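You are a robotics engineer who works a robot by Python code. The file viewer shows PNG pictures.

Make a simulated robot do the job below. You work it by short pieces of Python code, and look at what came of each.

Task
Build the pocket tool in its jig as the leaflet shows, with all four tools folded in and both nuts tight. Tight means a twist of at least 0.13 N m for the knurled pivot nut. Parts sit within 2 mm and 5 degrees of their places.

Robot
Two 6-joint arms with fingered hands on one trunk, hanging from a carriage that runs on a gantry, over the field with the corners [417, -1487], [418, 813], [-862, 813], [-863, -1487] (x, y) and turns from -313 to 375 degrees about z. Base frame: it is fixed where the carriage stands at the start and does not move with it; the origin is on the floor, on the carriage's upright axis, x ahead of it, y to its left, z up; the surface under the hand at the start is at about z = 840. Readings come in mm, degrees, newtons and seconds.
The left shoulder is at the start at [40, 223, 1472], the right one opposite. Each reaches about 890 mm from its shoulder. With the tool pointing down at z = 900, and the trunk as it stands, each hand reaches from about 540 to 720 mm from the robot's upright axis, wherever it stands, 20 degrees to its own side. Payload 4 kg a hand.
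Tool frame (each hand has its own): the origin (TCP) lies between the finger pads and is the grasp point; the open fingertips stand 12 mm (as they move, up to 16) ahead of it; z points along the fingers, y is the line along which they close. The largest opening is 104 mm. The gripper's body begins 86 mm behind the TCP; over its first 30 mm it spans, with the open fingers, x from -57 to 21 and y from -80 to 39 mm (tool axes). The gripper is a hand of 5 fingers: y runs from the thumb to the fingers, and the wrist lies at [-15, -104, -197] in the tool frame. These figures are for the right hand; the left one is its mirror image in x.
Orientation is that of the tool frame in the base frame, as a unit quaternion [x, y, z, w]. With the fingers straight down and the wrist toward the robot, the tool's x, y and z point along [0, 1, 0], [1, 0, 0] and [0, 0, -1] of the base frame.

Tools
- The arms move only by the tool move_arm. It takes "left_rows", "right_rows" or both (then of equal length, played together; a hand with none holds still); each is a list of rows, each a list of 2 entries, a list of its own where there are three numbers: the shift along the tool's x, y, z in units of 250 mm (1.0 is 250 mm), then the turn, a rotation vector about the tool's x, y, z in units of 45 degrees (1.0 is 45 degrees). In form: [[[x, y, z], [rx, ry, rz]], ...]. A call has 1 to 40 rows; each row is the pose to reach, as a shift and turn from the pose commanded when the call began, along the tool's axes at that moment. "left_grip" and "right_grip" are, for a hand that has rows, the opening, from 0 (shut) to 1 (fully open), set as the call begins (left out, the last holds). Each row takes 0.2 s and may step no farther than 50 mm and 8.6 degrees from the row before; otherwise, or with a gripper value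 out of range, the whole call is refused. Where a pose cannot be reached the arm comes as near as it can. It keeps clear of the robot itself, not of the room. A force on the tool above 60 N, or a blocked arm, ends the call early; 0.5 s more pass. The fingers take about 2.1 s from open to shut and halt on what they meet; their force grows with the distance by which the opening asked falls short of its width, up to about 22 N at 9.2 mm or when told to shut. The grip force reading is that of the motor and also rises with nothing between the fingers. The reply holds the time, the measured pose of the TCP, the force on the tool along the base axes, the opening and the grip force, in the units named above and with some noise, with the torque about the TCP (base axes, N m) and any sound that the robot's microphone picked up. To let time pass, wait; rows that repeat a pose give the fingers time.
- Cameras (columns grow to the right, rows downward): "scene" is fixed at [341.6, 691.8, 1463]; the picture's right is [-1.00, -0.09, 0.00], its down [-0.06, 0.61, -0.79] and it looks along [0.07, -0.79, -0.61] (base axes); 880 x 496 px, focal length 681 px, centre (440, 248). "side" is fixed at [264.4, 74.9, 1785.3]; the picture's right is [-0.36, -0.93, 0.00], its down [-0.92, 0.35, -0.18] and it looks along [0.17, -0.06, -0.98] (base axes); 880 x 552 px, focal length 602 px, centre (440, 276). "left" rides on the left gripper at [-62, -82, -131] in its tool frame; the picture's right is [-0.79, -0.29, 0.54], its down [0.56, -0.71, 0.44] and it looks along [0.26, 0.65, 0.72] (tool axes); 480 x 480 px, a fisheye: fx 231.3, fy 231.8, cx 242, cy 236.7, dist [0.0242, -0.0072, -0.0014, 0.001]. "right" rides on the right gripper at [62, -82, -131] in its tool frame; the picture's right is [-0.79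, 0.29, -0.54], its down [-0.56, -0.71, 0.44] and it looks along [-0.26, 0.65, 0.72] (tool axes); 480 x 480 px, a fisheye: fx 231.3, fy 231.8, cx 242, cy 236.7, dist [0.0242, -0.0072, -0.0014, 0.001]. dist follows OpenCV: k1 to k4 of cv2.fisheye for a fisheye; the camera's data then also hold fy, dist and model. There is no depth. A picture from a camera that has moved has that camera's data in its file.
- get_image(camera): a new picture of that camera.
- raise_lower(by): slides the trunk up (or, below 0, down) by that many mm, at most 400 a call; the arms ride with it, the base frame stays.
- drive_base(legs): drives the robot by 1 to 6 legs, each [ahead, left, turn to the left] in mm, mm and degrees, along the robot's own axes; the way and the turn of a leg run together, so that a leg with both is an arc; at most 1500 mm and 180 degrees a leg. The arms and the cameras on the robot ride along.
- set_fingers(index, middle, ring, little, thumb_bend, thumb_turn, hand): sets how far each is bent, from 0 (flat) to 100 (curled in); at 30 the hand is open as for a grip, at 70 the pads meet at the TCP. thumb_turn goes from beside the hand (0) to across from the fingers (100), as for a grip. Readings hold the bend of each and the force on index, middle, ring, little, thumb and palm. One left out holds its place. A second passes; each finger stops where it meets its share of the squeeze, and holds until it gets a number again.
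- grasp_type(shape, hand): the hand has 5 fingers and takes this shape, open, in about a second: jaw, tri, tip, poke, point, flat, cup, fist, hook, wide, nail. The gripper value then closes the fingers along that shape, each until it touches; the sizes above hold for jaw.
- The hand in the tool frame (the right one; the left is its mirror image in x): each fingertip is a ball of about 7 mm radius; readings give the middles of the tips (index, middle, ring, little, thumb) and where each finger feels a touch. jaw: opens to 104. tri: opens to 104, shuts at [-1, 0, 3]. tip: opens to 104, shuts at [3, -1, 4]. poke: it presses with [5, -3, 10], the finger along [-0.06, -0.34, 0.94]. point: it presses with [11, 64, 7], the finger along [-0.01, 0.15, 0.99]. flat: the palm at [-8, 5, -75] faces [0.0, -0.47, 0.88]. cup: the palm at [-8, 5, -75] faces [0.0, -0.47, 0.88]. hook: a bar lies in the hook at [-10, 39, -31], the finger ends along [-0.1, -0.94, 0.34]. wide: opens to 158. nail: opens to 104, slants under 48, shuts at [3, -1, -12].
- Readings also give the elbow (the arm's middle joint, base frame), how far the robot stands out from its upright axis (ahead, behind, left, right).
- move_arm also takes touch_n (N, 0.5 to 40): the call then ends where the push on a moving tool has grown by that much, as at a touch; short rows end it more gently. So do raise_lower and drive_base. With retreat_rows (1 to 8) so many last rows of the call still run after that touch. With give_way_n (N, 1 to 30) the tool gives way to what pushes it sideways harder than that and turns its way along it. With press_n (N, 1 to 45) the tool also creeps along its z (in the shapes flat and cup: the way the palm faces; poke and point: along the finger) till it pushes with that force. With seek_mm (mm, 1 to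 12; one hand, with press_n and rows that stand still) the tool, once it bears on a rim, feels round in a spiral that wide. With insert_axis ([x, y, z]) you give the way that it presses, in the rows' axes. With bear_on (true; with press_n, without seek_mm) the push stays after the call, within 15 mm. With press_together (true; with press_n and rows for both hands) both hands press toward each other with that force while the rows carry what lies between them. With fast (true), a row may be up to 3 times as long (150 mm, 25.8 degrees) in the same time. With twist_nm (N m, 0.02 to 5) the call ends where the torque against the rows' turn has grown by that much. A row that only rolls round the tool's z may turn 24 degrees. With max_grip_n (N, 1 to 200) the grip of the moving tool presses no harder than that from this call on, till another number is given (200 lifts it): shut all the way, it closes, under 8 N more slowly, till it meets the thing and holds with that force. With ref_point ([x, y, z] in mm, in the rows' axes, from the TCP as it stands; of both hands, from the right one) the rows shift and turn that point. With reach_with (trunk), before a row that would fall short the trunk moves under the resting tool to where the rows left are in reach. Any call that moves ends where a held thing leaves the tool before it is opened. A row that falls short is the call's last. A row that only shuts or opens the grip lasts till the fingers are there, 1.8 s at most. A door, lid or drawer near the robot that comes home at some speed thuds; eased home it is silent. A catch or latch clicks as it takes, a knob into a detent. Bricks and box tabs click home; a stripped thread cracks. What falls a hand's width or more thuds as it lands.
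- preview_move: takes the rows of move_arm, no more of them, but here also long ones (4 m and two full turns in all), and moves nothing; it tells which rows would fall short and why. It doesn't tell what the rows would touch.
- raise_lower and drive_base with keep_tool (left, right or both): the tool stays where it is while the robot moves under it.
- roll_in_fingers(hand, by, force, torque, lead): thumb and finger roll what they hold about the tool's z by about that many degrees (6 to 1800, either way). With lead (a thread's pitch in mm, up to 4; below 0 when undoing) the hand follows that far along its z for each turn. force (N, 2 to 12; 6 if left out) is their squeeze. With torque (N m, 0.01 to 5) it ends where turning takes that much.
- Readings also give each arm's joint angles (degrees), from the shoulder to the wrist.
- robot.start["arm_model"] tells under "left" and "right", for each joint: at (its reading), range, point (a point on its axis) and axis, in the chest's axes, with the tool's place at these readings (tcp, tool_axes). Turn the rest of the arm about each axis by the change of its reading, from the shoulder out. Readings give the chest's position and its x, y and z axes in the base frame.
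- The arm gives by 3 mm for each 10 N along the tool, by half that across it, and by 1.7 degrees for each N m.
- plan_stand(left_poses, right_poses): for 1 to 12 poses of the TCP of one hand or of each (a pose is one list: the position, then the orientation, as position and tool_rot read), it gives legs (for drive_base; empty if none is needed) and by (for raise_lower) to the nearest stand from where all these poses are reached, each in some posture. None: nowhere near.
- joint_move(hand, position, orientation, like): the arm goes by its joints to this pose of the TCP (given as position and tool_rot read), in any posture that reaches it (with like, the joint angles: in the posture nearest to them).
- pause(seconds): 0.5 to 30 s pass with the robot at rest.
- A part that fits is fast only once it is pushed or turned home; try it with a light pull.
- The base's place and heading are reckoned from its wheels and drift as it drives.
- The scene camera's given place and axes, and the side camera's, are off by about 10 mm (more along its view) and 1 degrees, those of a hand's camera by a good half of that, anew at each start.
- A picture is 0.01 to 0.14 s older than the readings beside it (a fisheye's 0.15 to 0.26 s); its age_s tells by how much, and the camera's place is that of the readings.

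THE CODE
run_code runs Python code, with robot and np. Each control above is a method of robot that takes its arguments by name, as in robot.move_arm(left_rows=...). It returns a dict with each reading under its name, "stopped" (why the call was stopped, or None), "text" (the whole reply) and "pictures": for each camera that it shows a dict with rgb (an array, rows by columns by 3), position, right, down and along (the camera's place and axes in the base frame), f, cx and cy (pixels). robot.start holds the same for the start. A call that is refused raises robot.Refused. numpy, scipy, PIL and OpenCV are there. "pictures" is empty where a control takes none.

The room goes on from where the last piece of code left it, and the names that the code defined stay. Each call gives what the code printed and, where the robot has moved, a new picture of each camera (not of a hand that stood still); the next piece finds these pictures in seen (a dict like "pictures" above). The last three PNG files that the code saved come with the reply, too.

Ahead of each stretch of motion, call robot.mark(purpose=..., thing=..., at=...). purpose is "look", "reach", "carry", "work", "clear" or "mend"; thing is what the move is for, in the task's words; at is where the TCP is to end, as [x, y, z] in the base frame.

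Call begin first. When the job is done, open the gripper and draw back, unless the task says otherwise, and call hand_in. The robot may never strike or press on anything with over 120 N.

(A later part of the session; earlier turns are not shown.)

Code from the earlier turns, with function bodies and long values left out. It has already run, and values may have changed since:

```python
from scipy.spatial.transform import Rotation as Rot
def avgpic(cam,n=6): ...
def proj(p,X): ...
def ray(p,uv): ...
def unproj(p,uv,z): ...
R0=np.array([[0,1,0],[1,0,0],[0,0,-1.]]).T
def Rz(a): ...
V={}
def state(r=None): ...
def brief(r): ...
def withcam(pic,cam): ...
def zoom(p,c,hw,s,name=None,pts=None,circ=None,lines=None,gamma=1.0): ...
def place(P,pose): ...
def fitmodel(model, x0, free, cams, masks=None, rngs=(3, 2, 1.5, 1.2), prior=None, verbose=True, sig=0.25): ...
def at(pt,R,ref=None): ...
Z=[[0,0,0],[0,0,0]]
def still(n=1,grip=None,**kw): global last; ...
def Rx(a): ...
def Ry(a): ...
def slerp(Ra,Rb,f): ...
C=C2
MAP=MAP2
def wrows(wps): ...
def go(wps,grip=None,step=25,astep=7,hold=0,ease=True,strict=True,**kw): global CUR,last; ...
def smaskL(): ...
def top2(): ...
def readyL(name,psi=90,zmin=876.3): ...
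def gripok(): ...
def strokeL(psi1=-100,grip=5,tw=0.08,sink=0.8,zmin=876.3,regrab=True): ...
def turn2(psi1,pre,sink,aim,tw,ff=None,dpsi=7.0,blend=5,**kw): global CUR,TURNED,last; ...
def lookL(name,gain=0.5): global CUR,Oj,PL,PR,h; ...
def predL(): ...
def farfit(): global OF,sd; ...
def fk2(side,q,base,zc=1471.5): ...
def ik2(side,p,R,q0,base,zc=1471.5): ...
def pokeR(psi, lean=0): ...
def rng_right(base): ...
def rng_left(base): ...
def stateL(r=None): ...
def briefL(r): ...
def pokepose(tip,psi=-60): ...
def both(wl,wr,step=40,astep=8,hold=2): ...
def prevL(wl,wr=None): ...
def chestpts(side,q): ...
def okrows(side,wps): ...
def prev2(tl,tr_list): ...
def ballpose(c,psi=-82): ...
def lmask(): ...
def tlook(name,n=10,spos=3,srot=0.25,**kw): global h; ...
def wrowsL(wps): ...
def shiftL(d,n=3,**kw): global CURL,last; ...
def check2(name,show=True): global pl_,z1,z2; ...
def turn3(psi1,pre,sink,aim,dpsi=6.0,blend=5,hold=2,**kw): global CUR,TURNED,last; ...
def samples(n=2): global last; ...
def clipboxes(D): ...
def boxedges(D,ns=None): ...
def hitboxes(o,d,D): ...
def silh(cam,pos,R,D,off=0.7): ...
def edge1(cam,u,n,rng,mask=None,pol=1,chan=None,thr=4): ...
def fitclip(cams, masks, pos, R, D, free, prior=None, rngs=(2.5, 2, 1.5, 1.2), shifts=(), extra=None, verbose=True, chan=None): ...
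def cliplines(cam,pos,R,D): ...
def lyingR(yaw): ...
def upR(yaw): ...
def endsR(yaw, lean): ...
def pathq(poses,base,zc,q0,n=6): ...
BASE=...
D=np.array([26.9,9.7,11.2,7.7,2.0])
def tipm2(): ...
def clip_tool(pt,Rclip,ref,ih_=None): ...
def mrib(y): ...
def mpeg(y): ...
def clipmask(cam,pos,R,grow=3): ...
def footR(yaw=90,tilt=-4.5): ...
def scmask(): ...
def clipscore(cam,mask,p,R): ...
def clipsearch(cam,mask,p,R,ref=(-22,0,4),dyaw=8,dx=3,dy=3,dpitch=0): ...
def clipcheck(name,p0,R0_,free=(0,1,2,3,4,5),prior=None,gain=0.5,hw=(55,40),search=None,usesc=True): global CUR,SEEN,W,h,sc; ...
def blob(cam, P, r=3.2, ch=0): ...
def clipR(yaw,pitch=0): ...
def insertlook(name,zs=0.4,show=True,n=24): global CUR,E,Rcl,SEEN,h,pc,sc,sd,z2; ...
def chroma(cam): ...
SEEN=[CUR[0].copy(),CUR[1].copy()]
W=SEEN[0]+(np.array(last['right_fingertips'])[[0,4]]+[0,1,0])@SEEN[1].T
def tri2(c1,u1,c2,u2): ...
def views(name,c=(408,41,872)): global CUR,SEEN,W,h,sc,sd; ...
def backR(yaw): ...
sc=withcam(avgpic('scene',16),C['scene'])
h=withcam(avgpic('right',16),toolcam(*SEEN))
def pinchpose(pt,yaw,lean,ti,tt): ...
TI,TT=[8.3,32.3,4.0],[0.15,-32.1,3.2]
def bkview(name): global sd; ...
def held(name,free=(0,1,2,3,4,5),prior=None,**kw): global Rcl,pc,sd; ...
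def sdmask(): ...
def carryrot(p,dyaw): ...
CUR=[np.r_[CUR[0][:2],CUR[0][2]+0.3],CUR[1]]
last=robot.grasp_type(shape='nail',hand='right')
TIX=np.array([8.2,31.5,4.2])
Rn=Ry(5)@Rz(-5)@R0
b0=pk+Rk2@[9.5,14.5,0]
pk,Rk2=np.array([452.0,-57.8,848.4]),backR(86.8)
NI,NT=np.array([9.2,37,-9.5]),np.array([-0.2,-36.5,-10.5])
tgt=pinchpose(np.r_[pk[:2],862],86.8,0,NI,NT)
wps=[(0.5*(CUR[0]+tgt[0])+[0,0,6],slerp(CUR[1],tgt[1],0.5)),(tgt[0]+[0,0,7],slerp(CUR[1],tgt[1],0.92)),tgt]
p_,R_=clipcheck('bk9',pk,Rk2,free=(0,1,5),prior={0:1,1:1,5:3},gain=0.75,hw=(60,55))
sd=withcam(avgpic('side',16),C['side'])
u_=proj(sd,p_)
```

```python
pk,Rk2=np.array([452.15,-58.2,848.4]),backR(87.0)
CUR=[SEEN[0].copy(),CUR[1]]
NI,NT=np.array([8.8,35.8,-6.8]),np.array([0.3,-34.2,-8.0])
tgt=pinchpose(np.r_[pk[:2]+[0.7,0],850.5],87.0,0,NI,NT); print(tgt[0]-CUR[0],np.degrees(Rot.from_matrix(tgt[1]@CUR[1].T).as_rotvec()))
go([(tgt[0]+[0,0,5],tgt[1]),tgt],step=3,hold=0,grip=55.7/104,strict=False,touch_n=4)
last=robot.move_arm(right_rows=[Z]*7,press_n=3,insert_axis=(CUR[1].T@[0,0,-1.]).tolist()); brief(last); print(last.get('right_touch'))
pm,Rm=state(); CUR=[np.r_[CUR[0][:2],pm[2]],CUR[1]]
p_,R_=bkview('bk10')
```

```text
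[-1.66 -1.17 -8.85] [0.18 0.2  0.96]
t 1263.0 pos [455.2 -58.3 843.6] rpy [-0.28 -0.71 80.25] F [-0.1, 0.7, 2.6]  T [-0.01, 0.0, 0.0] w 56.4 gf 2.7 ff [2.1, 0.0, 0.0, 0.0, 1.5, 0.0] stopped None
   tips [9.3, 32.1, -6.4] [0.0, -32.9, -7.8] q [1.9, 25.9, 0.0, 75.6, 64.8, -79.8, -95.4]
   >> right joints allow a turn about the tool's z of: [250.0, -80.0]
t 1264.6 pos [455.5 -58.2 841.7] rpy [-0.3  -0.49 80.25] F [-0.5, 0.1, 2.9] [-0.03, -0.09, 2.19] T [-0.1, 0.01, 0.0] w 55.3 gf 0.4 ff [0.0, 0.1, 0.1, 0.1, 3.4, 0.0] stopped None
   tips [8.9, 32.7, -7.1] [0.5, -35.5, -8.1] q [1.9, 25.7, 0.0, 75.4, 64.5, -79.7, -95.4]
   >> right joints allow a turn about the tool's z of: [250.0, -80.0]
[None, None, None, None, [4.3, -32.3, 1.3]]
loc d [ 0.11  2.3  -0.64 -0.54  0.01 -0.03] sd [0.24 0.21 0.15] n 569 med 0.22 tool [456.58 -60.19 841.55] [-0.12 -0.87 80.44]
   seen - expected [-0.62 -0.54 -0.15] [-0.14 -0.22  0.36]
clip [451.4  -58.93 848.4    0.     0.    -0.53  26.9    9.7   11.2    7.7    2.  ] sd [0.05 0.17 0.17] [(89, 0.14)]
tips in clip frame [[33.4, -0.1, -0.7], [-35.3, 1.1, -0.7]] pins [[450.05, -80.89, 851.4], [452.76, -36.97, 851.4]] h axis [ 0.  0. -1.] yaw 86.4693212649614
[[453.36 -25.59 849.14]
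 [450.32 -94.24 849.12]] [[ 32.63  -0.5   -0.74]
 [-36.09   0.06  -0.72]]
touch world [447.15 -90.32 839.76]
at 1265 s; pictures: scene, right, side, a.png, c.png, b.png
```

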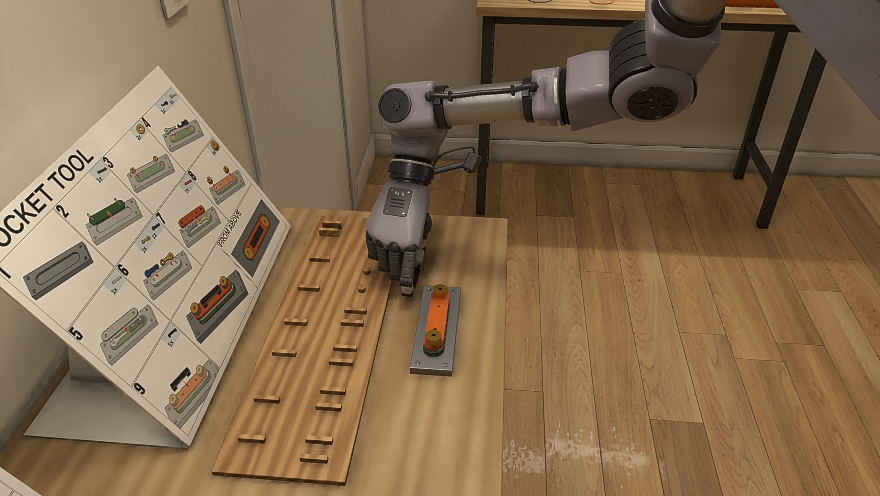

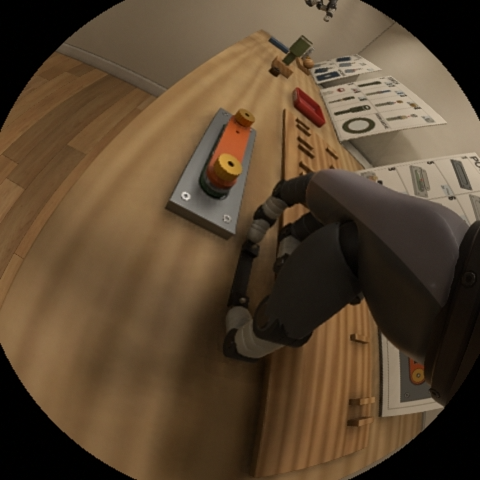

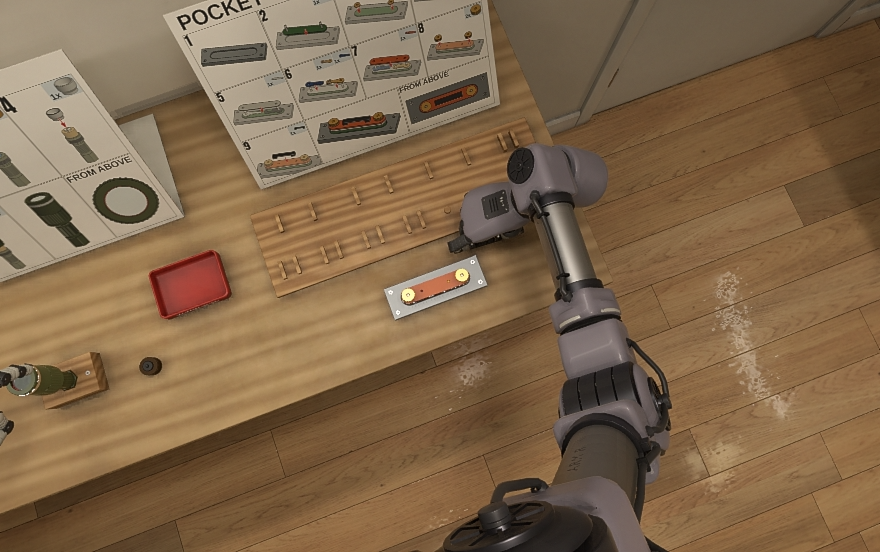

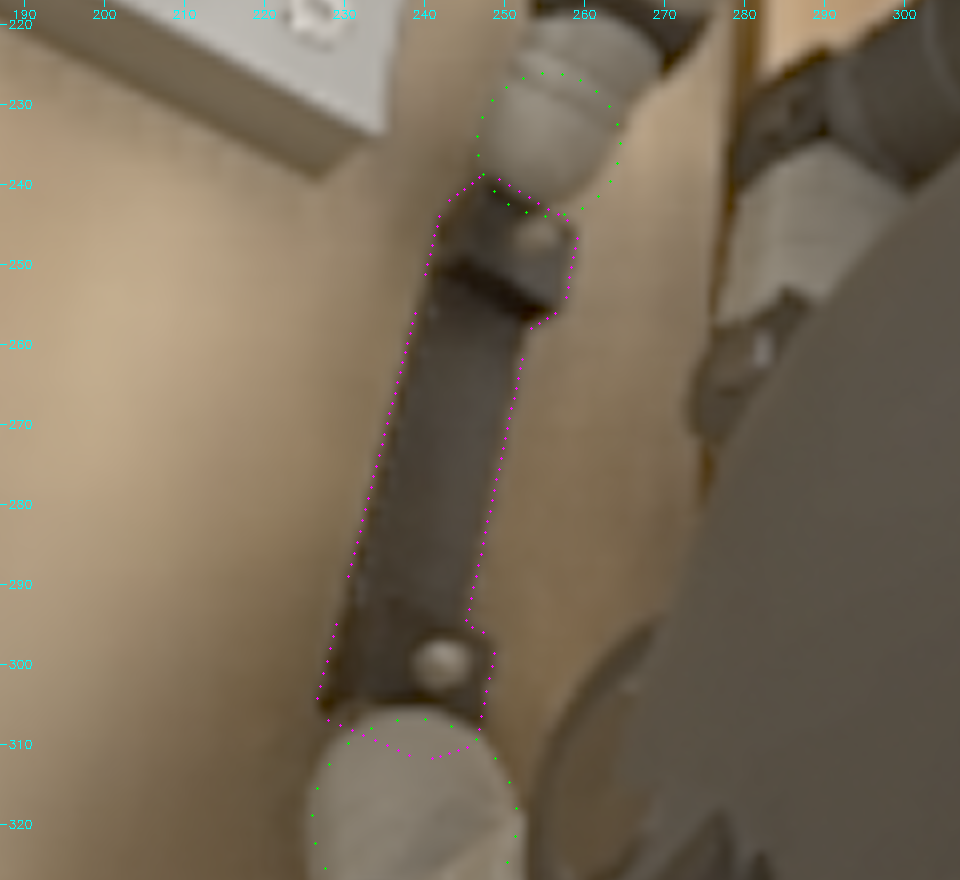

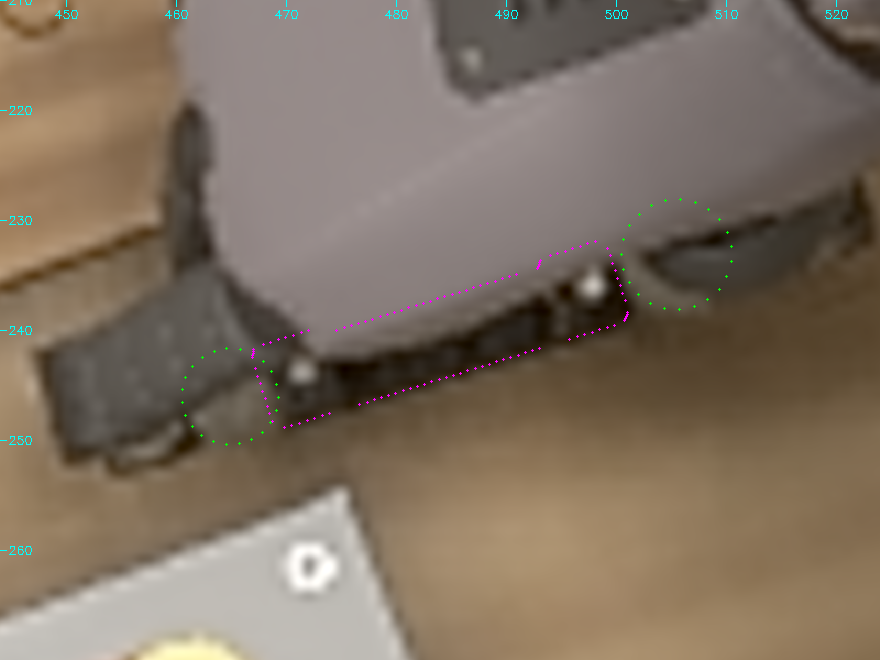

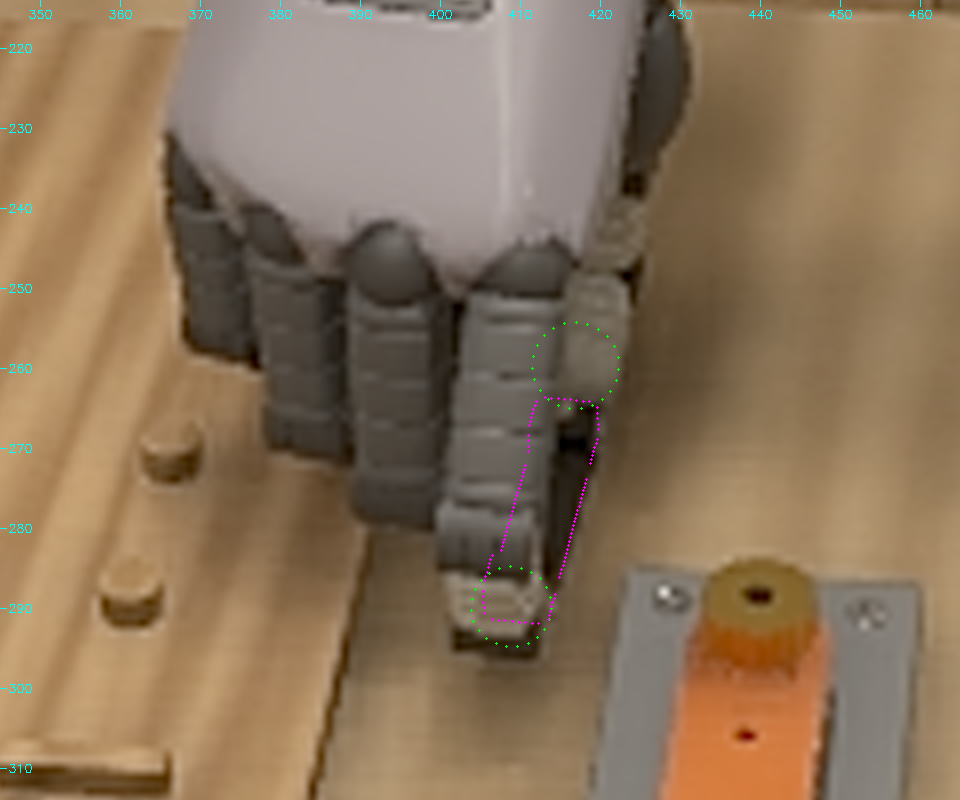

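```python
mid=CUR[0]+CUR[1]@np.array([0.5,-34.5,-8.1])
Rn=Rx(-0.7)@CUR[1]
go([(mid-Rn@np.array([0.5,-34.5,-8.1]),Rn)],hold=4,strict=False,press_n=7,insert_axis=(CUR[1].T@[0,0,-1.]).tolist()); print(last.get('right_touch'))
last=robot.move_arm(right_rows=[Z]*7,right_grip=0.35,max_grip_n=5,press_n=6,insert_axis=(CUR[1].T@[0,0,-1.]).tolist()); brief(last); print(last.get('right_touch'))
pm,Rm=state(); CUR=[np.r_[CUR[0][:2],pm[2]],CUR[1]]
pk,Rk2=np.array([451.5,-58.8,848.4]),backR(86.6)
p_,R_=bkview('bk11')
```

```text
t 1265.8 pos [455.7 -58.6 841.2] rpy [-0.11 -0.01 80.24] F [-0.2, 0.9, 7.5] [-0.36, 0.79, 6.51] T [-0.13, 0.07, -0.01] w 54.6 gf 1.0 ff [2.1, 0.0, 0.1, 0.1, 6.1, 0.0] stopped None
   tips [8.9, 34.1, -7.0] [0.9, -33.7, -7.8] q [1.8, 25.5, 0.0, 75.5, 63.8, -79.6, -95.1]
   >> right joints allow a turn about the tool's z of: [250.0, -80.0]
[[11.8, 30.8, 0.6], None, None, None, [4.5, -31.6, 0.0]]
t 1267.4 pos [454.5 -58.3 839.2] rpy [-0.1  -0.12 80.24] F [-1.8, 0.8, 6.3] [-0.77, 0.39, 4.86] T [-0.06, 0.07, -0.01] w 52.8 gf 5.1 ff [5.4, 0.0, 0.0, 0.0, 7.0, 0.0] stopped None
   tips [9.4, 31.0, -7.9] [1.4, -33.3, -9.8] q [2.0, 25.4, 0.0, 75.1, 63.8, -79.6, -95.4]
   >> right joints allow a turn about the tool's z of: [250.0, -80.0]
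[[9.7, 26.4, -5.7], None, None, None, [2.6, -29.4, -4.6]]
loc d [-0.27  1.53 -1.06 -0.5  -0.02 -0.04] sd [0.24 0.21 0.15] n 560 med 0.23 tool [456.49 -60.42 839.66] [-0.03 -0.43 80.38]
   seen - expected [-0.24 -0.27  0.46] [0.25 0.11 0.03]
clip [451.33 -59.49 848.4    0.     0.     0.15  26.9    9.7   11.2    7.7    2.  ] sd [0.05 0.18 0.19] [(83, 0.14)]
tips in clip frame [[32.2, -0.6, 0.6], [-32.7, 0.2, -0.8]] pins [[450.08, -81.45, 851.4], [452.58, -37.52, 851.4]] h axis [ 0.  0. -1.] yaw 86.74742079471653
[[452.56 -27.35 847.8 ]
 [449.69 -92.1  849.21]] [[ 31.46  -0.81   0.6 ]
 [-33.35   0.17  -0.81]]
touch world [451.5  -31.82 845.56]
touch world [449.17 -88.02 844.04]
at 1267 s; pictures: scene, side, a.png, c.png, b.png
```

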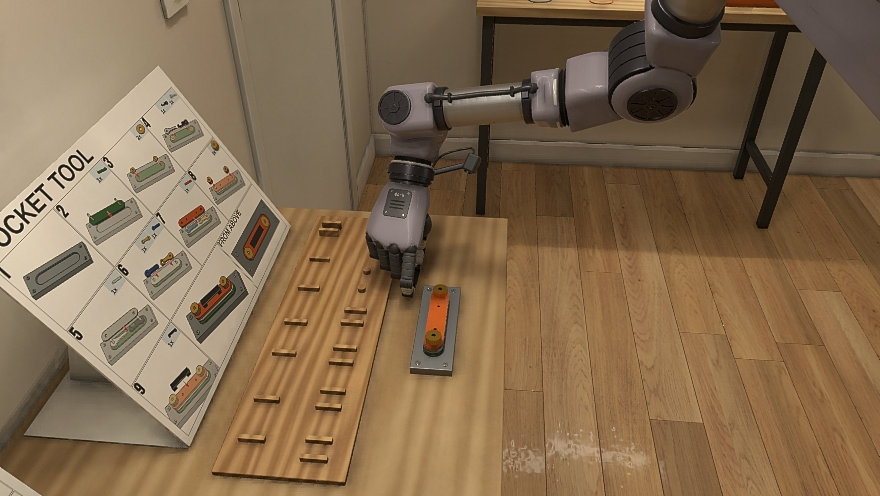

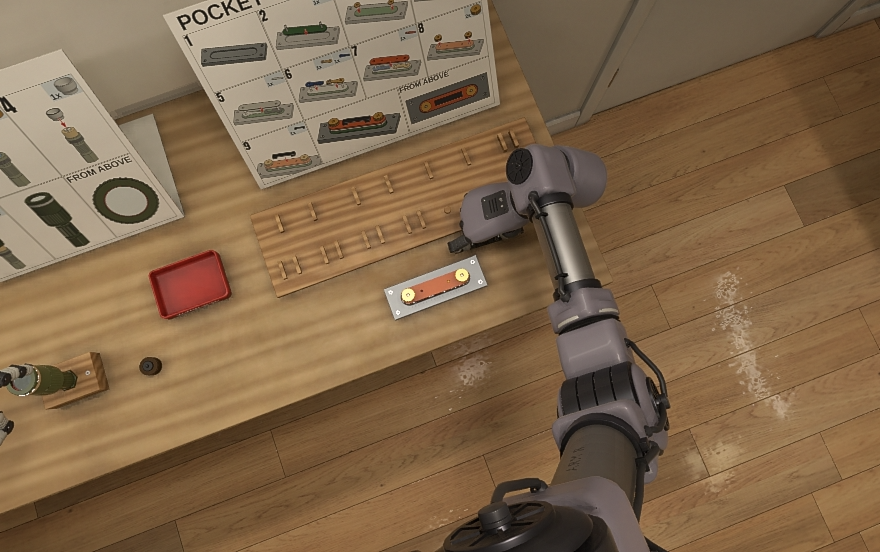

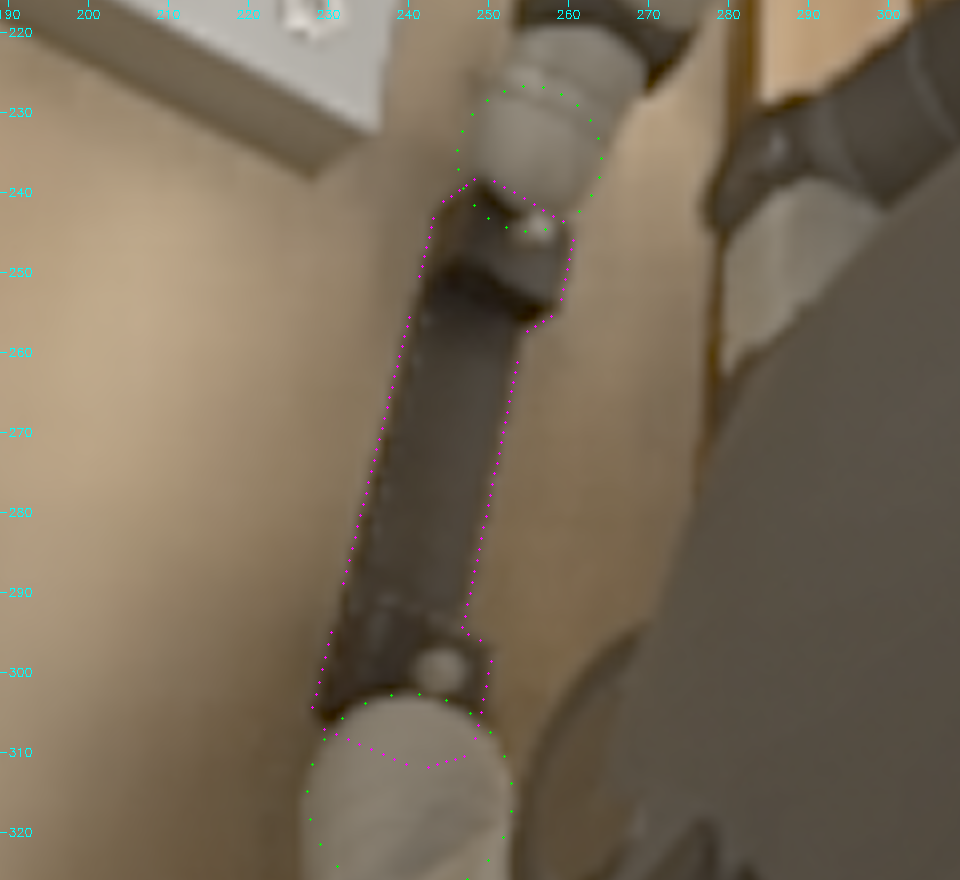

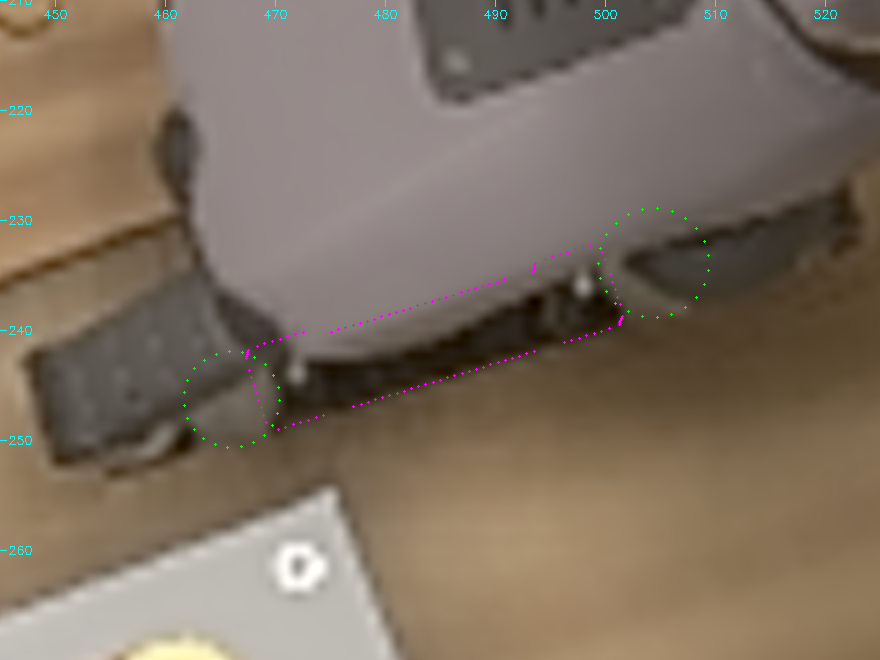

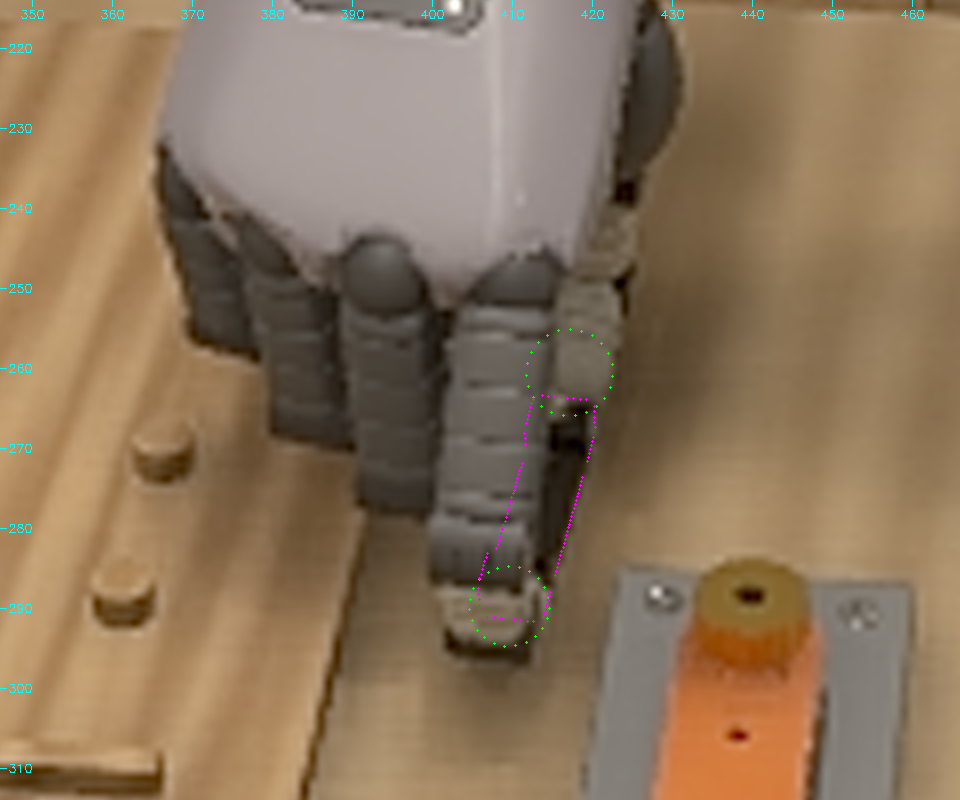

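```python
pk,Rk2=p_.copy(),R_.copy()
ih=(SEEN[1].T@(pk-SEEN[0]),SEEN[1].T@Rk2)
robot.mark(purpose='carry',thing='clip',at=np.round(CUR[0]+[0,0,8]).tolist())
go([(CUR[0]+[0,0,8],CUR[1])],step=4,hold=4,strict=False); print(last.get('right_touch'))
def fit3(p0,R0_,prior=None,show=True):
    p,R,_=fitclip([h,sc,sd],[tipm2(),scmask()|handmask(sc),handmask(sd)],p0,R0_,D,[0,1,2,3,4,5],prior=prior or {0:2,1:2,2:2,3:3,4:10,5:4})
    return p,R
p_,R_=held('bk12')
```

```text
t 1268.7 pos [455.5 -58.  844.9] rpy [-0.1  -0.12 80.24] F [-0.1, 0.1, 0.0] [-0.1, 0.32, 0.16] T [0.0, 0.0, 0.02] w 53.3 gf 4.8 ff [3.2, 0.1, 0.0, 0.0, 3.2, 0.1] stopped None
   tips [9.4, 31.0, -7.9] [-0.3, -33.1, -9.1] q [1.4, 25.9, 0.0, 76.8, 64.3, -79.9, -94.4]
   >> right joints allow a turn about the tool's z of: [250.0, -80.0]
[[7.9, 26.6, -8.4], None, None, None, [1.1, -26.6, -7.7]]
loc d [-0.26  2.6  -0.8  -0.46 -0.03 -0.03] sd [0.26 0.23 0.16] n 561 med 0.23 tool [456.29 -59.83 845.36] [-0.13 -0.53 80.39]
   seen - expected [-0.26  0.52 -2.19] [ 0.14 -0.09  0.02]
clip [450.49 -59.89 855.46   0.66   1.8    0.25  26.9    9.7   11.2    7.7    2.  ] sd [0.35 0.4  0.66 0.82 1.29 0.47] [(84, 0.17)]
tips in clip frame [[33.1, 0.2, 2.2], [-31.7, 2.4, 0.9]] pins [[449.42, -81.89, 858.26], [451.74, -37.95, 858.65]] h axis [-0.03  0.01 -1.  ] yaw 86.98276229111953
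at 1269 s; pictures: scene, right, side, a.png, b.png, c.png
```

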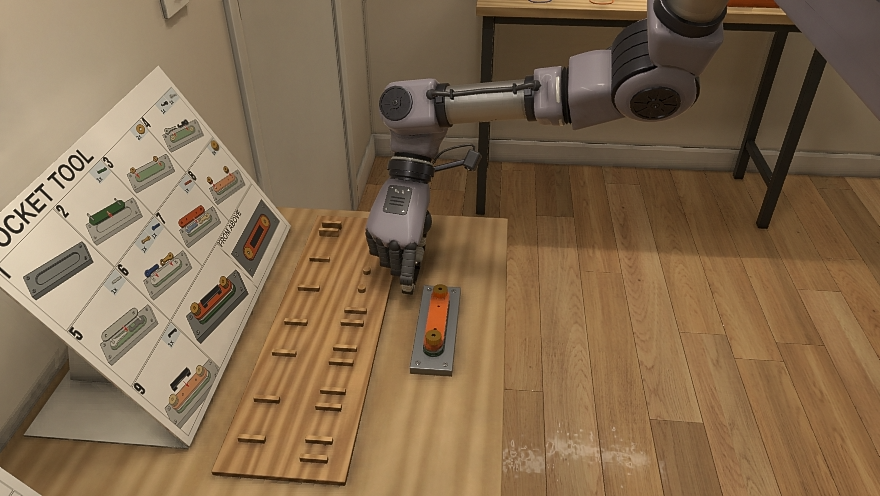

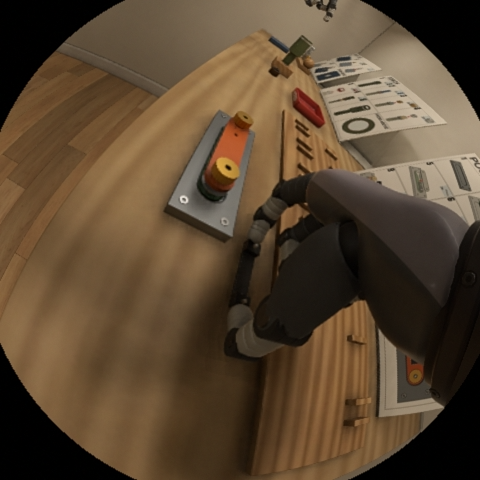

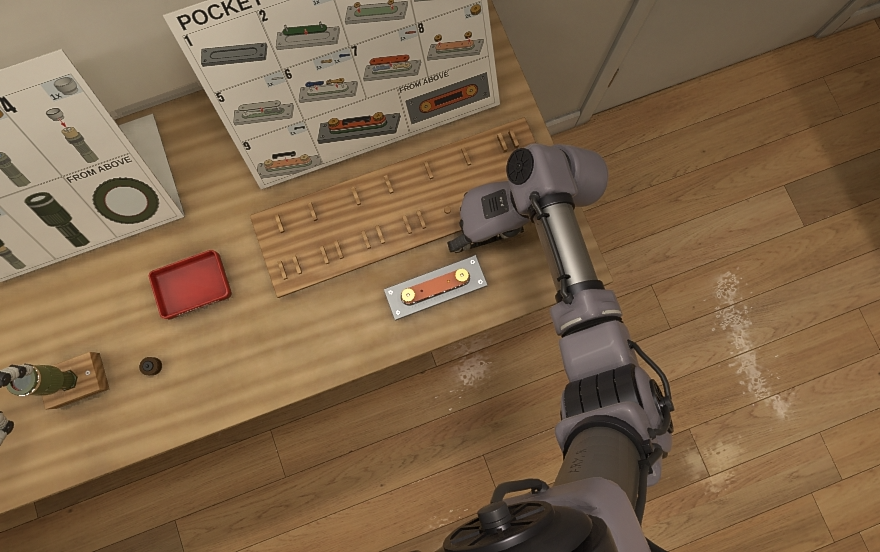

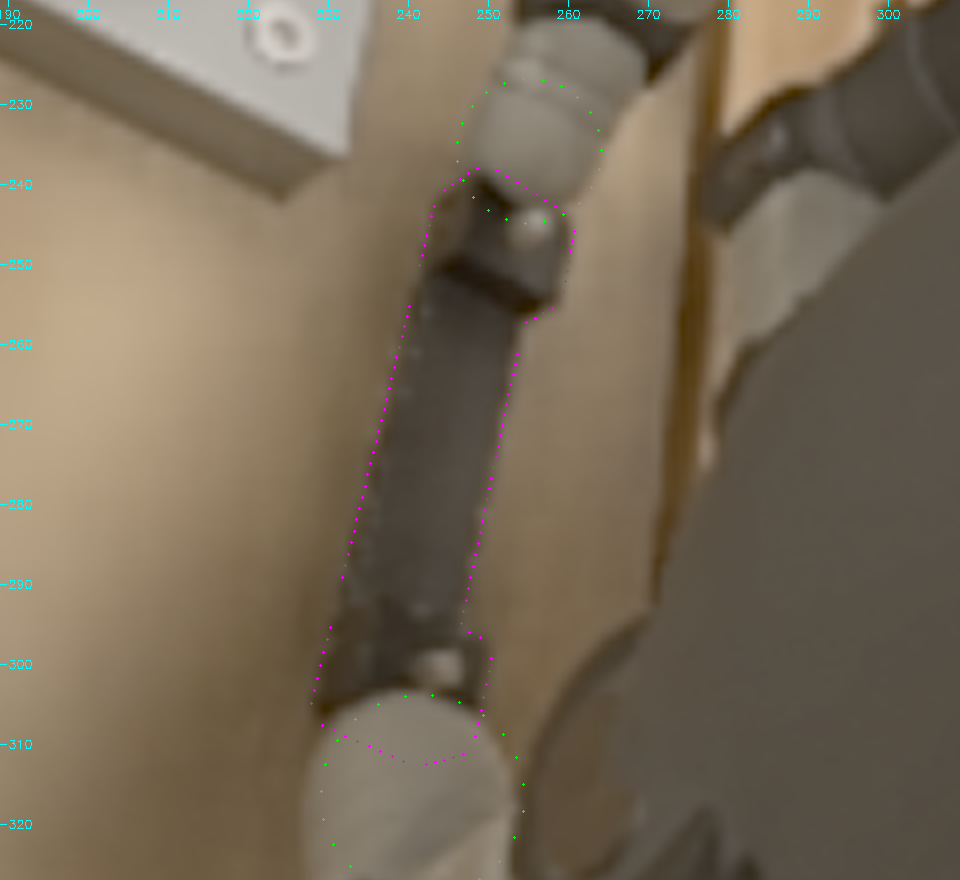

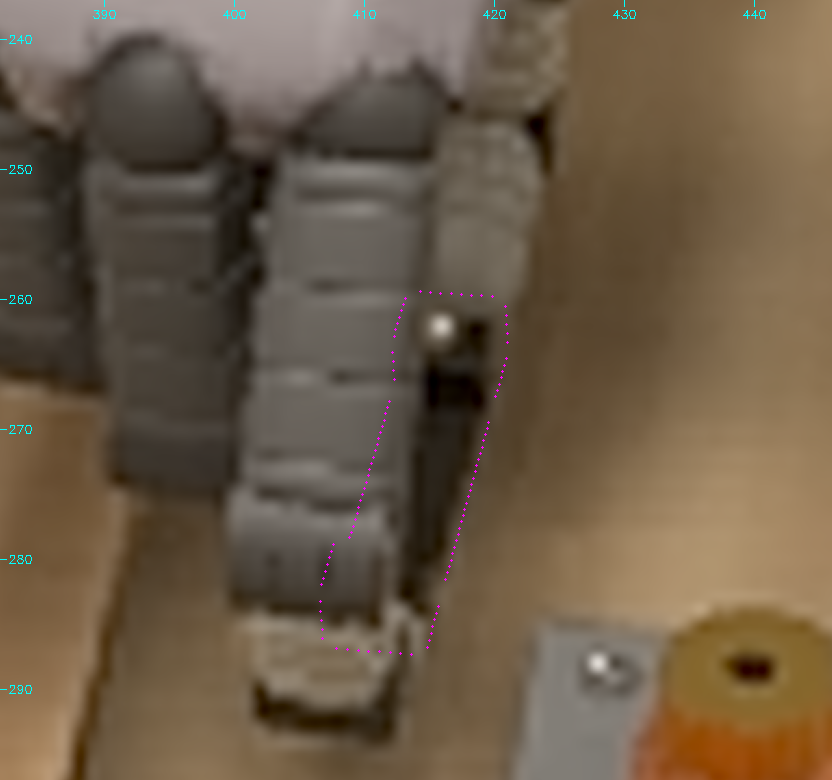

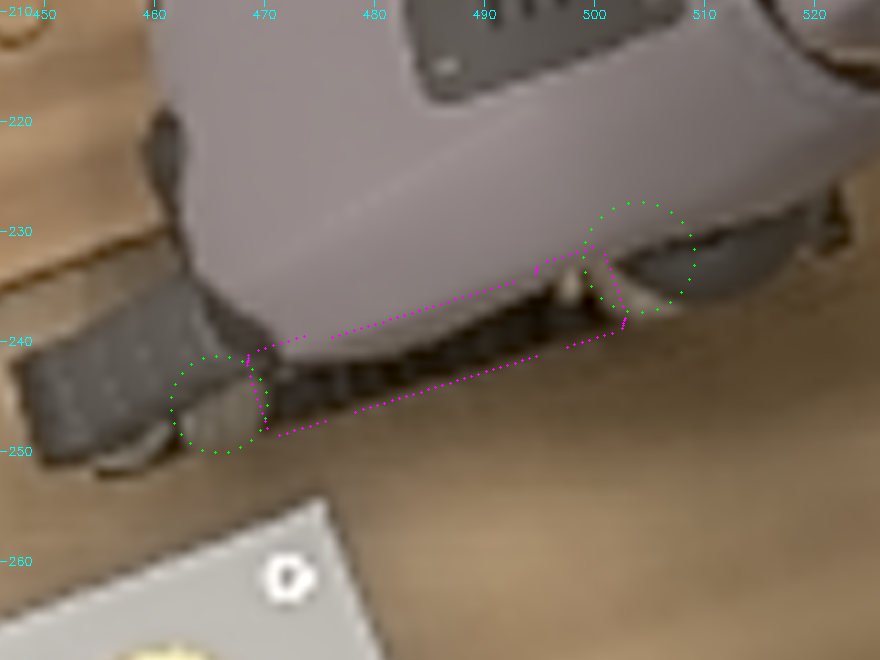

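```python
print({k:v[1] for k,v in MAP.items()})
q0=last['right_joint angles']
for b in [(100,310,-1.3),(100,250,-1.3),(140,250,-1.3),(140,310,-1.3)]:
    for t in (35,30,25,0,-50,-55):
        q,e=ik2('right',*pinchpose([601,-154,864],89,t,TI,TT),q0 if t>-20 else [20,32,0,35,105,-63,-160],b,1472); print(b,t,q,round(e,2))
scx=withcam(avgpic('scene',4),C['scene']); sdx=withcam(avgpic('side',4),C['side'])
print('leaflet BL',tri2(scx,(189,445),sdx,(262,188)),'BR',tri2(scx,(291,227),sdx,(498,104)))
print('TR at x',[np.round(scx['position']+ray(scx,np.array([160,67.]))*t).tolist() for t in (1000,1050,1100)])
print('TL',[np.round(unproj(sdx,np.array([166,17.]),z)).tolist() for z in (1000,1050,1100)])
```

```text
{'jig': array([408.06,  41.87, 850.32,  90.06,  -0.08,  -0.08, 155.55,  51.28]), 'board': array([553.43,  42.33, 846.16,  90.11,   0.  ,   0.09, 479.65, 143.01]), 'ribA': array([ 593.7, -143.8,  859. ,    0. ,    0. ,    0. ]), 'ribB': array([ 593.6, -163.8,  859. ,    0. ,    0. ,    0. ]), 'ribC': array([593. , -80.2, 853.2,   0. ,   0. ,   0. ])}
(100, 310, -1.3) 35 [ 46.74  20.43   0.    17.89  37.52 -82.25 -98.3 ] 58.87
(100, 310, -1.3) 30 [  46.41   20.88    0.     18.12   39.16  -81.14 -100.84] 51.55
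(100, 310, -1.3) 25 [  46.02   21.39    0.     18.38   40.99  -80.04 -103.49] 44.46
(100, 310, -1.3) 0 [  42.93   24.69    0.     19.94   53.98  -74.82 -119.27] 16.37
(100, 310, -1.3) -50 [  26.     32.2     0.     25.62  105.04  -66.33 -170.93] 0.0
(100, 310, -1.3) -55 [  20.01   32.71    0.     33.74  110.19  -63.19 -172.  ] 3.35
(100, 250, -1.3) 35 [ 46.95  16.46   0.    17.82  37.6  -83.6  -94.5 ] 50.72
(100, 250, -1.3) 30 [ 46.67  16.86   0.    18.02  38.99 -82.46 -97.11] 43.42
(100, 250, -1.3) 25 [ 46.33  17.31   0.    18.24  40.59 -81.34 -99.84] 36.33
(100, 250, -1.3) 0 [  43.48   20.48    0.     19.73   52.68  -76.08 -116.14] 6.76
(100, 250, -1.3) -50 [   9.95   29.23    0.     55.9   101.29  -55.1  -154.59] 0.0
(100, 250, -1.3) -55 [  10.06   29.4     0.     52.46  108.38  -55.31 -164.24] 0.0
(140, 250, -1.3) 35 [ 45.08  17.44   0.    18.06  38.59 -87.45 -95.37] 38.83
(140, 250, -1.3) 30 [ 44.79  17.9    0.    18.27  40.11 -86.36 -98.03] 31.77
(140, 250, -1.3) 25 [  44.43   18.43    0.     18.52   41.86  -85.3  -100.8 ] 24.97
(140, 250, -1.3) 0 [  32.99   22.64    0.     35.79   56.83  -83.08 -110.54] 0.0
(140, 250, -1.3) -50 [   1.04   31.91    0.     65.31  105.06  -52.14 -153.26] 0.0
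(140, 250, -1.3) -55 [   1.05   31.97    0.     62.01  112.42  -52.36 -163.22] 0.0
(140, 310, -1.3) 35 [ 44.88  21.53   0.    18.14  38.53 -86.06 -99.25] 47.42
(140, 310, -1.3) 30 [  44.53   22.06    0.     18.39   40.3   -84.99 -101.83] 40.38
(140, 310, -1.3) 25 [  44.12   22.64    0.     18.66   42.29  -83.95 -104.53] 33.61
(140, 310, -1.3) 0 [  40.73   26.42    0.     20.3    56.37  -79.05 -120.81] 7.92
(140, 310, -1.3) -50 [   9.63   35.43    0.     47.82  110.67  -60.96 -162.84] 0.0
(140, 310, -1.3) -55 [  10.55   35.21    0.     43.06  116.49  -62.49 -172.  ] 0.26
leaflet BL [663.05 250.14 842.31] BR [ 661.97 -166.01  843.49]
TR at x [[790.0, -131.0, 1119.0], [813.0, -172.0, 1101.0], [835.0, -213.0, 1084.0]]
TL [[891.0, 275.0, 1000.0], [851.0, 263.0, 1050.0], [811.0, 251.0, 1100.0]]
at 1269 s; pictures: none, as the robot has not moved
```

```python
for b in [(200,200,-1.3),(230,200,-1.3),(230,150,-1.3),(260,200,-1.3),(200,100,-1.3),(180,200,-15),(150,200,-25)]:
  for zc in (1472,1432):
    out=[]
    for t in (33,0,-52):
        q,e=ik2('right',*pinchpose([601,-154,864],89.5,t,TI,TT),[5,20,0,70,60,-80,-100] if t>-20 else [0,30,0,65,105,-53,-150],b,zc); out.append((np.round(q).astype(int).tolist(),round(e,1)))
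    q,e=ik2('right',*at([594,-154,860],Rz(-10)@R0),[-20,13,0,100,0,-45,20],b,zc); out.append((np.round(q).astype(int).tolist(),round(e,1)))
    print(b,zc,out)
print('no drive')
for t in (30,25,0): print(t,ik2('right',*pinchpose([525,35,857],89.5,t,TI,TT),q0,BASE,1472))
print(ik2('right',*at([594,-154,860],Rz(-10)@R0),[-20,13,0,100,0,-45,20],BASE,1472))
print(ik2('right',*at([408,43,870],Rz(-10)@R0),[-20,13,0,100,0,-45,20],BASE,1472))
```

```text
(200, 200, -1.3) 1472 [([42, 15, 0, 18, 40, -93, -95], np.float64(12.5)), ([10, 23, 0, 72, 60, -85, -95], np.float64(0.0)), ([-14, 31, 0, 82, 107, -44, -153], np.float64(0.0)), ([-12, 10, 0, 91, 2, -42, 13], np.float64(0.0))]
(200, 200, -1.3) 1432 [([45, 16, 0, 19, 41, -99, -93], np.float64(2.6)), ([8, 26, 0, 82, 63, -88, -88], np.float64(0.0)), ([-18, 36, 0, 93, 105, -40, -144], np.float64(0.0)), ([-14, 12, 0, 100, 3, -49, 14], np.float64(0.0))]
(230, 200, -1.3) 1472 [([40, 16, 0, 19, 41, -95, -96], np.float64(4.3)), ([4, 25, 0, 79, 63, -84, -92], np.float64(0.0)), ([-19, 33, 0, 85, 111, -42, -156], np.float64(0.0)), ([-17, 11, 0, 95, 2, -41, 14], np.float64(0.0))]
(230, 200, -1.3) 1432 [([30, 18, 0, 44, 48, -108, -84], np.float64(0.0)), ([2, 28, 0, 88, 66, -87, -86], np.float64(0.0)), ([-23, 38, 0, 95, 110, -37, -148], np.float64(0.0)), ([-19, 13, 0, 103, 3, -48, 16], np.float64(0.0))]
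(230, 150, -1.3) 1472 [([33, 12, 0, 33, 43, -100, -87], np.float64(0.0)), ([2, 19, 0, 84, 57, -85, -88], np.float64(0.0)), ([-20, 27, 0, 92, 99, -39, -149], np.float64(0.0)), ([-17, 3, 0, 96, -5, -42, 13], np.float64(0.0))]
(230, 150, -1.3) 1432 [([25, 14, 0, 55, 48, -110, -77], np.float64(0.0)), ([0, 22, 0, 93, 59, -88, -82], np.float64(0.0)), ([-24, 30, 0, 102, 95, -36, -139], np.float64(0.0)), ([-19, 3, 0, 105, -5, -50, 12], np.float64(0.0))]
(260, 200, -1.3) 1472 [([29, 17, 0, 38, 46, -103, -89], np.float64(0.0)), ([-2, 27, 0, 85, 65, -82, -91], np.float64(0.0)), ([-23, 35, 0, 87, 116, -40, -160], np.float64(0.0)), ([-22, 12, 0, 98, 1, -40, 16], np.float64(0.0))]
(260, 200, -1.3) 1432 [([21, 20, 0, 58, 53, -111, -79], np.float64(0.0)), ([-4, 31, 0, 94, 68, -84, -84], np.float64(0.0)), ([-28, 41, 0, 97, 116, -34, -153], np.float64(0.0)), ([-24, 14, 0, 107, 2, -46, 17], np.float64(0.0))]
(200, 100, -1.3) 1472 [([42, 7, 0, 18, 39, -92, -88], np.float64(1.6)), ([7, 11, 0, 82, 49, -86, -87], np.float64(0.0)), ([-17, 18, 0, 93, 84, -41, -142], np.float64(0.0)), ([-12, -6, 0, 92, -13, -43, 12], np.float64(0.0))]
(200, 100, -1.3) 1432 [([30, 8, 0, 48, 43, -107, -76], np.float64(0.0)), ([5, 13, 0, 91, 50, -91, -81], np.float64(0.0)), ([-20, 19, 0, 103, 78, -41, -131], np.float64(0.0)), ([-14, -6, 0, 101, -12, -51, 10], np.float64(0.0))]
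(180, 200, -15) 1472 [([48, 2, 0, 16, 29, -86, -95], np.float64(34.4)), ([33, 6, 0, 43, 42, -86, -108], np.float64(0.0)), ([5, 16, 0, 71, 85, -59, -150], np.float64(0.0)), ([3, -3, 0, 79, 1, -45, -6], np.float64(0.0))]
(180, 200, -15) 1432 [([51, 2, 0, 16, 29, -92, -93], np.float64(25.3)), ([29, 7, 0, 58, 43, -94, -100], np.float64(0.0)), ([2, 18, 0, 83, 82, -60, -141], np.float64(0.0)), ([2, -3, 0, 88, 1, -53, -6], np.float64(0.0))]
(150, 200, -25) 1472 [([51, -8, 0, 15, 22, -79, -95], np.float64(56.9)), ([49, -4, 0, 17, 34, -72, -116], np.float64(12.8)), ([22, 5, 0, 52, 74, -65, -157], np.float64(0.0)), ([16, -12, 0, 62, -3, -42, -14], np.float64(0.0))]
(150, 200, -25) 1432 [([54, -8, 0, 15, 23, -85, -93], np.float64(48.7)), ([52, -4, 0, 17, 34, -79, -113], np.float64(5.1)), ([17, 5, 0, 67, 70, -68, -146], np.float64(0.0)), ([14, -13, 0, 72, -4, -50, -14], np.float64(0.0))]
no drive
30 (array([ 42.85,   8.45,   0.  ,  17.97,  39.34, -88.55, -91.13]), np.float64(8.253611344983236))
25 (array([ 42.59,   8.87,   0.  ,  18.15,  40.66, -87.47, -94.06]), np.float64(1.4421735140052294))
0 (array([ 12.27,  12.6 ,   0.  ,  72.5 ,  50.2 , -84.63, -90.82]), np.float64(1.3500311979441904e-13))
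(array([  9.41,  20.  ,   0.  ,  64.62,  20.4 , -38.54,  -0.01]), np.float64(1.1368683772161603e-13))
(array([-26.48,  -3.98,   0.  , 104.2 , -10.69, -41.14,  11.48]), np.float64(5.684341886080801e-13))
at 1269 s; pictures: none, as the robot has not moved
```

```python
for zc in (1472,1440,1420):
    for t in (30,25): print(zc,t,ik2('right',*pinchpose([515,35,857],89.5,t,TI,TT),q0,BASE,zc))
    for t in (-50,-54): print(zc,t,ik2('right',*pinchpose([598,-154,866],89.5,t,TI,TT),[20,32,0,35,105,-63,-160],BASE,zc))
    print(ik2('right',*at([408,43,870],Rz(-10)@R0),[-20,13,0,100,0,-45,20],BASE,zc))
```

```text
1472 30 (array([ 42.3 ,   8.63,   0.  ,  18.03,  39.62, -89.41, -91.36]), np.float64(5.304874742968885))
1472 25 (array([ 36.14,   9.22,   0.  ,  30.31,  41.82, -92.32, -90.08]), np.float64(9.166001291305292e-13))
1472 -50 (array([  23.04,   32.68,    0.  ,   30.73,  105.41,  -65.73, -168.42]), np.float64(1.4210854715202004e-13))
1472 -54 (array([  20.74,   32.92,    0.  ,   32.6 ,  109.58,  -64.61, -172.  ]), np.float64(1.8001106043057948))
(array([-26.48,  -3.98,   0.  , 104.2 , -10.69, -41.14,  11.48]), np.float64(5.684341886080801e-13))
1440 30 (array([  35.89,    9.37,    0.  ,   35.87,   41.9 , -100.3 ,  -83.59]), np.float64(2.2737367544323206e-13))
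1440 25 (array([  28.78,   10.16,    0.  ,   50.  ,   44.41, -101.35,  -81.47]), np.float64(2.2737367544323206e-13))
1440 -50 (array([  12.2 ,   35.92,    0.  ,   52.55,  106.12,  -60.64, -155.08]), np.float64(2.5579538487363607e-13))
1440 -54 (array([  12.17,   35.95,    0.  ,   49.98,  111.09,  -60.79, -162.06]), np.float64(3.637978807091713e-12))
(array([-27.66,  -4.57,   0.  , 111.2 ,  -9.88, -46.83,   9.61]), np.float64(2.2737367544323206e-13))
1420 30 (array([  31.88,    9.96,    0.  ,   47.11,   43.94, -105.63,  -78.49]), np.float64(2.2737367544323206e-13))
1420 25 (array([  26.59,   10.76,    0.  ,   57.49,   46.01, -105.14,  -77.59]), np.float64(2.2737367544323206e-13))
1420 -50 (array([   8.68,   37.94,    0.  ,   60.28,  106.31,  -58.65, -149.81]), np.float64(3.865352482534945e-12))
1420 -54 (array([   8.29,   38.01,    0.  ,   58.31,  111.41,  -58.26, -156.7 ]), np.float64(2.0463630789890885e-12))
(array([-28.13,  -4.99,   0.  , 115.34,  -9.53, -50.41,   8.52]), np.float64(5.2804498572644e-14))
at 1269 s; pictures: none, as the robot has not moved
```

```python
hA=withcam(V['bk7'],C['bk7']); hB=withcam(V['bk8'],C['bk8'])
NR={}
for nm,y in (('D',22),('E',47),('F',94),('G',117)):
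    x=np.array([520.5,y,852.5,0,0,0.])
    x=fitmodel(mrib,x,[0,1],[scx,sdx],None,rngs=(2,1.5,1.2),verbose=False)
    x=fitmodel(mrib,x,[0,1,2],[scx,sdx,hA,hB],None,rngs=(2,1.5,1.2)); NR[nm]=x
L=[place(mrib(x)[0],x) for x in NR.values()]
zoom(hA,(115,140),(85,55),6,'a.png',gamma=0.7,lines=L)
zoom(scx,(350,320),(30,55),8,'b.png',gamma=0.8,lines=L)
zoom(sdx,(410,228),(55,25),9,'c.png',gamma=0.9,lines=L)
print('pedestal',tri2(scx,(362,287),sdx,(446.5,210)))
```

```text
fit [519.36  25.23 854.37   0.     0.     0.  ] sd [0.22 0.07 0.18] [(33, 0.22), (34, 0.32), (33, 0.36), (34, 0.37)]
fit [519.04  49.2  854.61   0.     0.     0.  ] sd [0.19 0.06 0.14] [(34, 0.13), (34, 0.31), (33, 0.18), (28, 0.22)]
fit [519.29  95.21 854.31   0.     0.     0.  ] sd [0.16 0.06 0.11] [(34, 0.19), (34, 0.26), (33, 0.12), (34, 0.13)]
fit [520.04 118.22 853.09   0.     0.     0.  ] sd [0.2  0.11 0.15] [(34, 0.12), (34, 0.41), (13, 0.48), (15, 0.68)]
pedestal [518.11 -18.68 854.8 ]
at 1269 s; pictures: a.png, b.png, c.png
```

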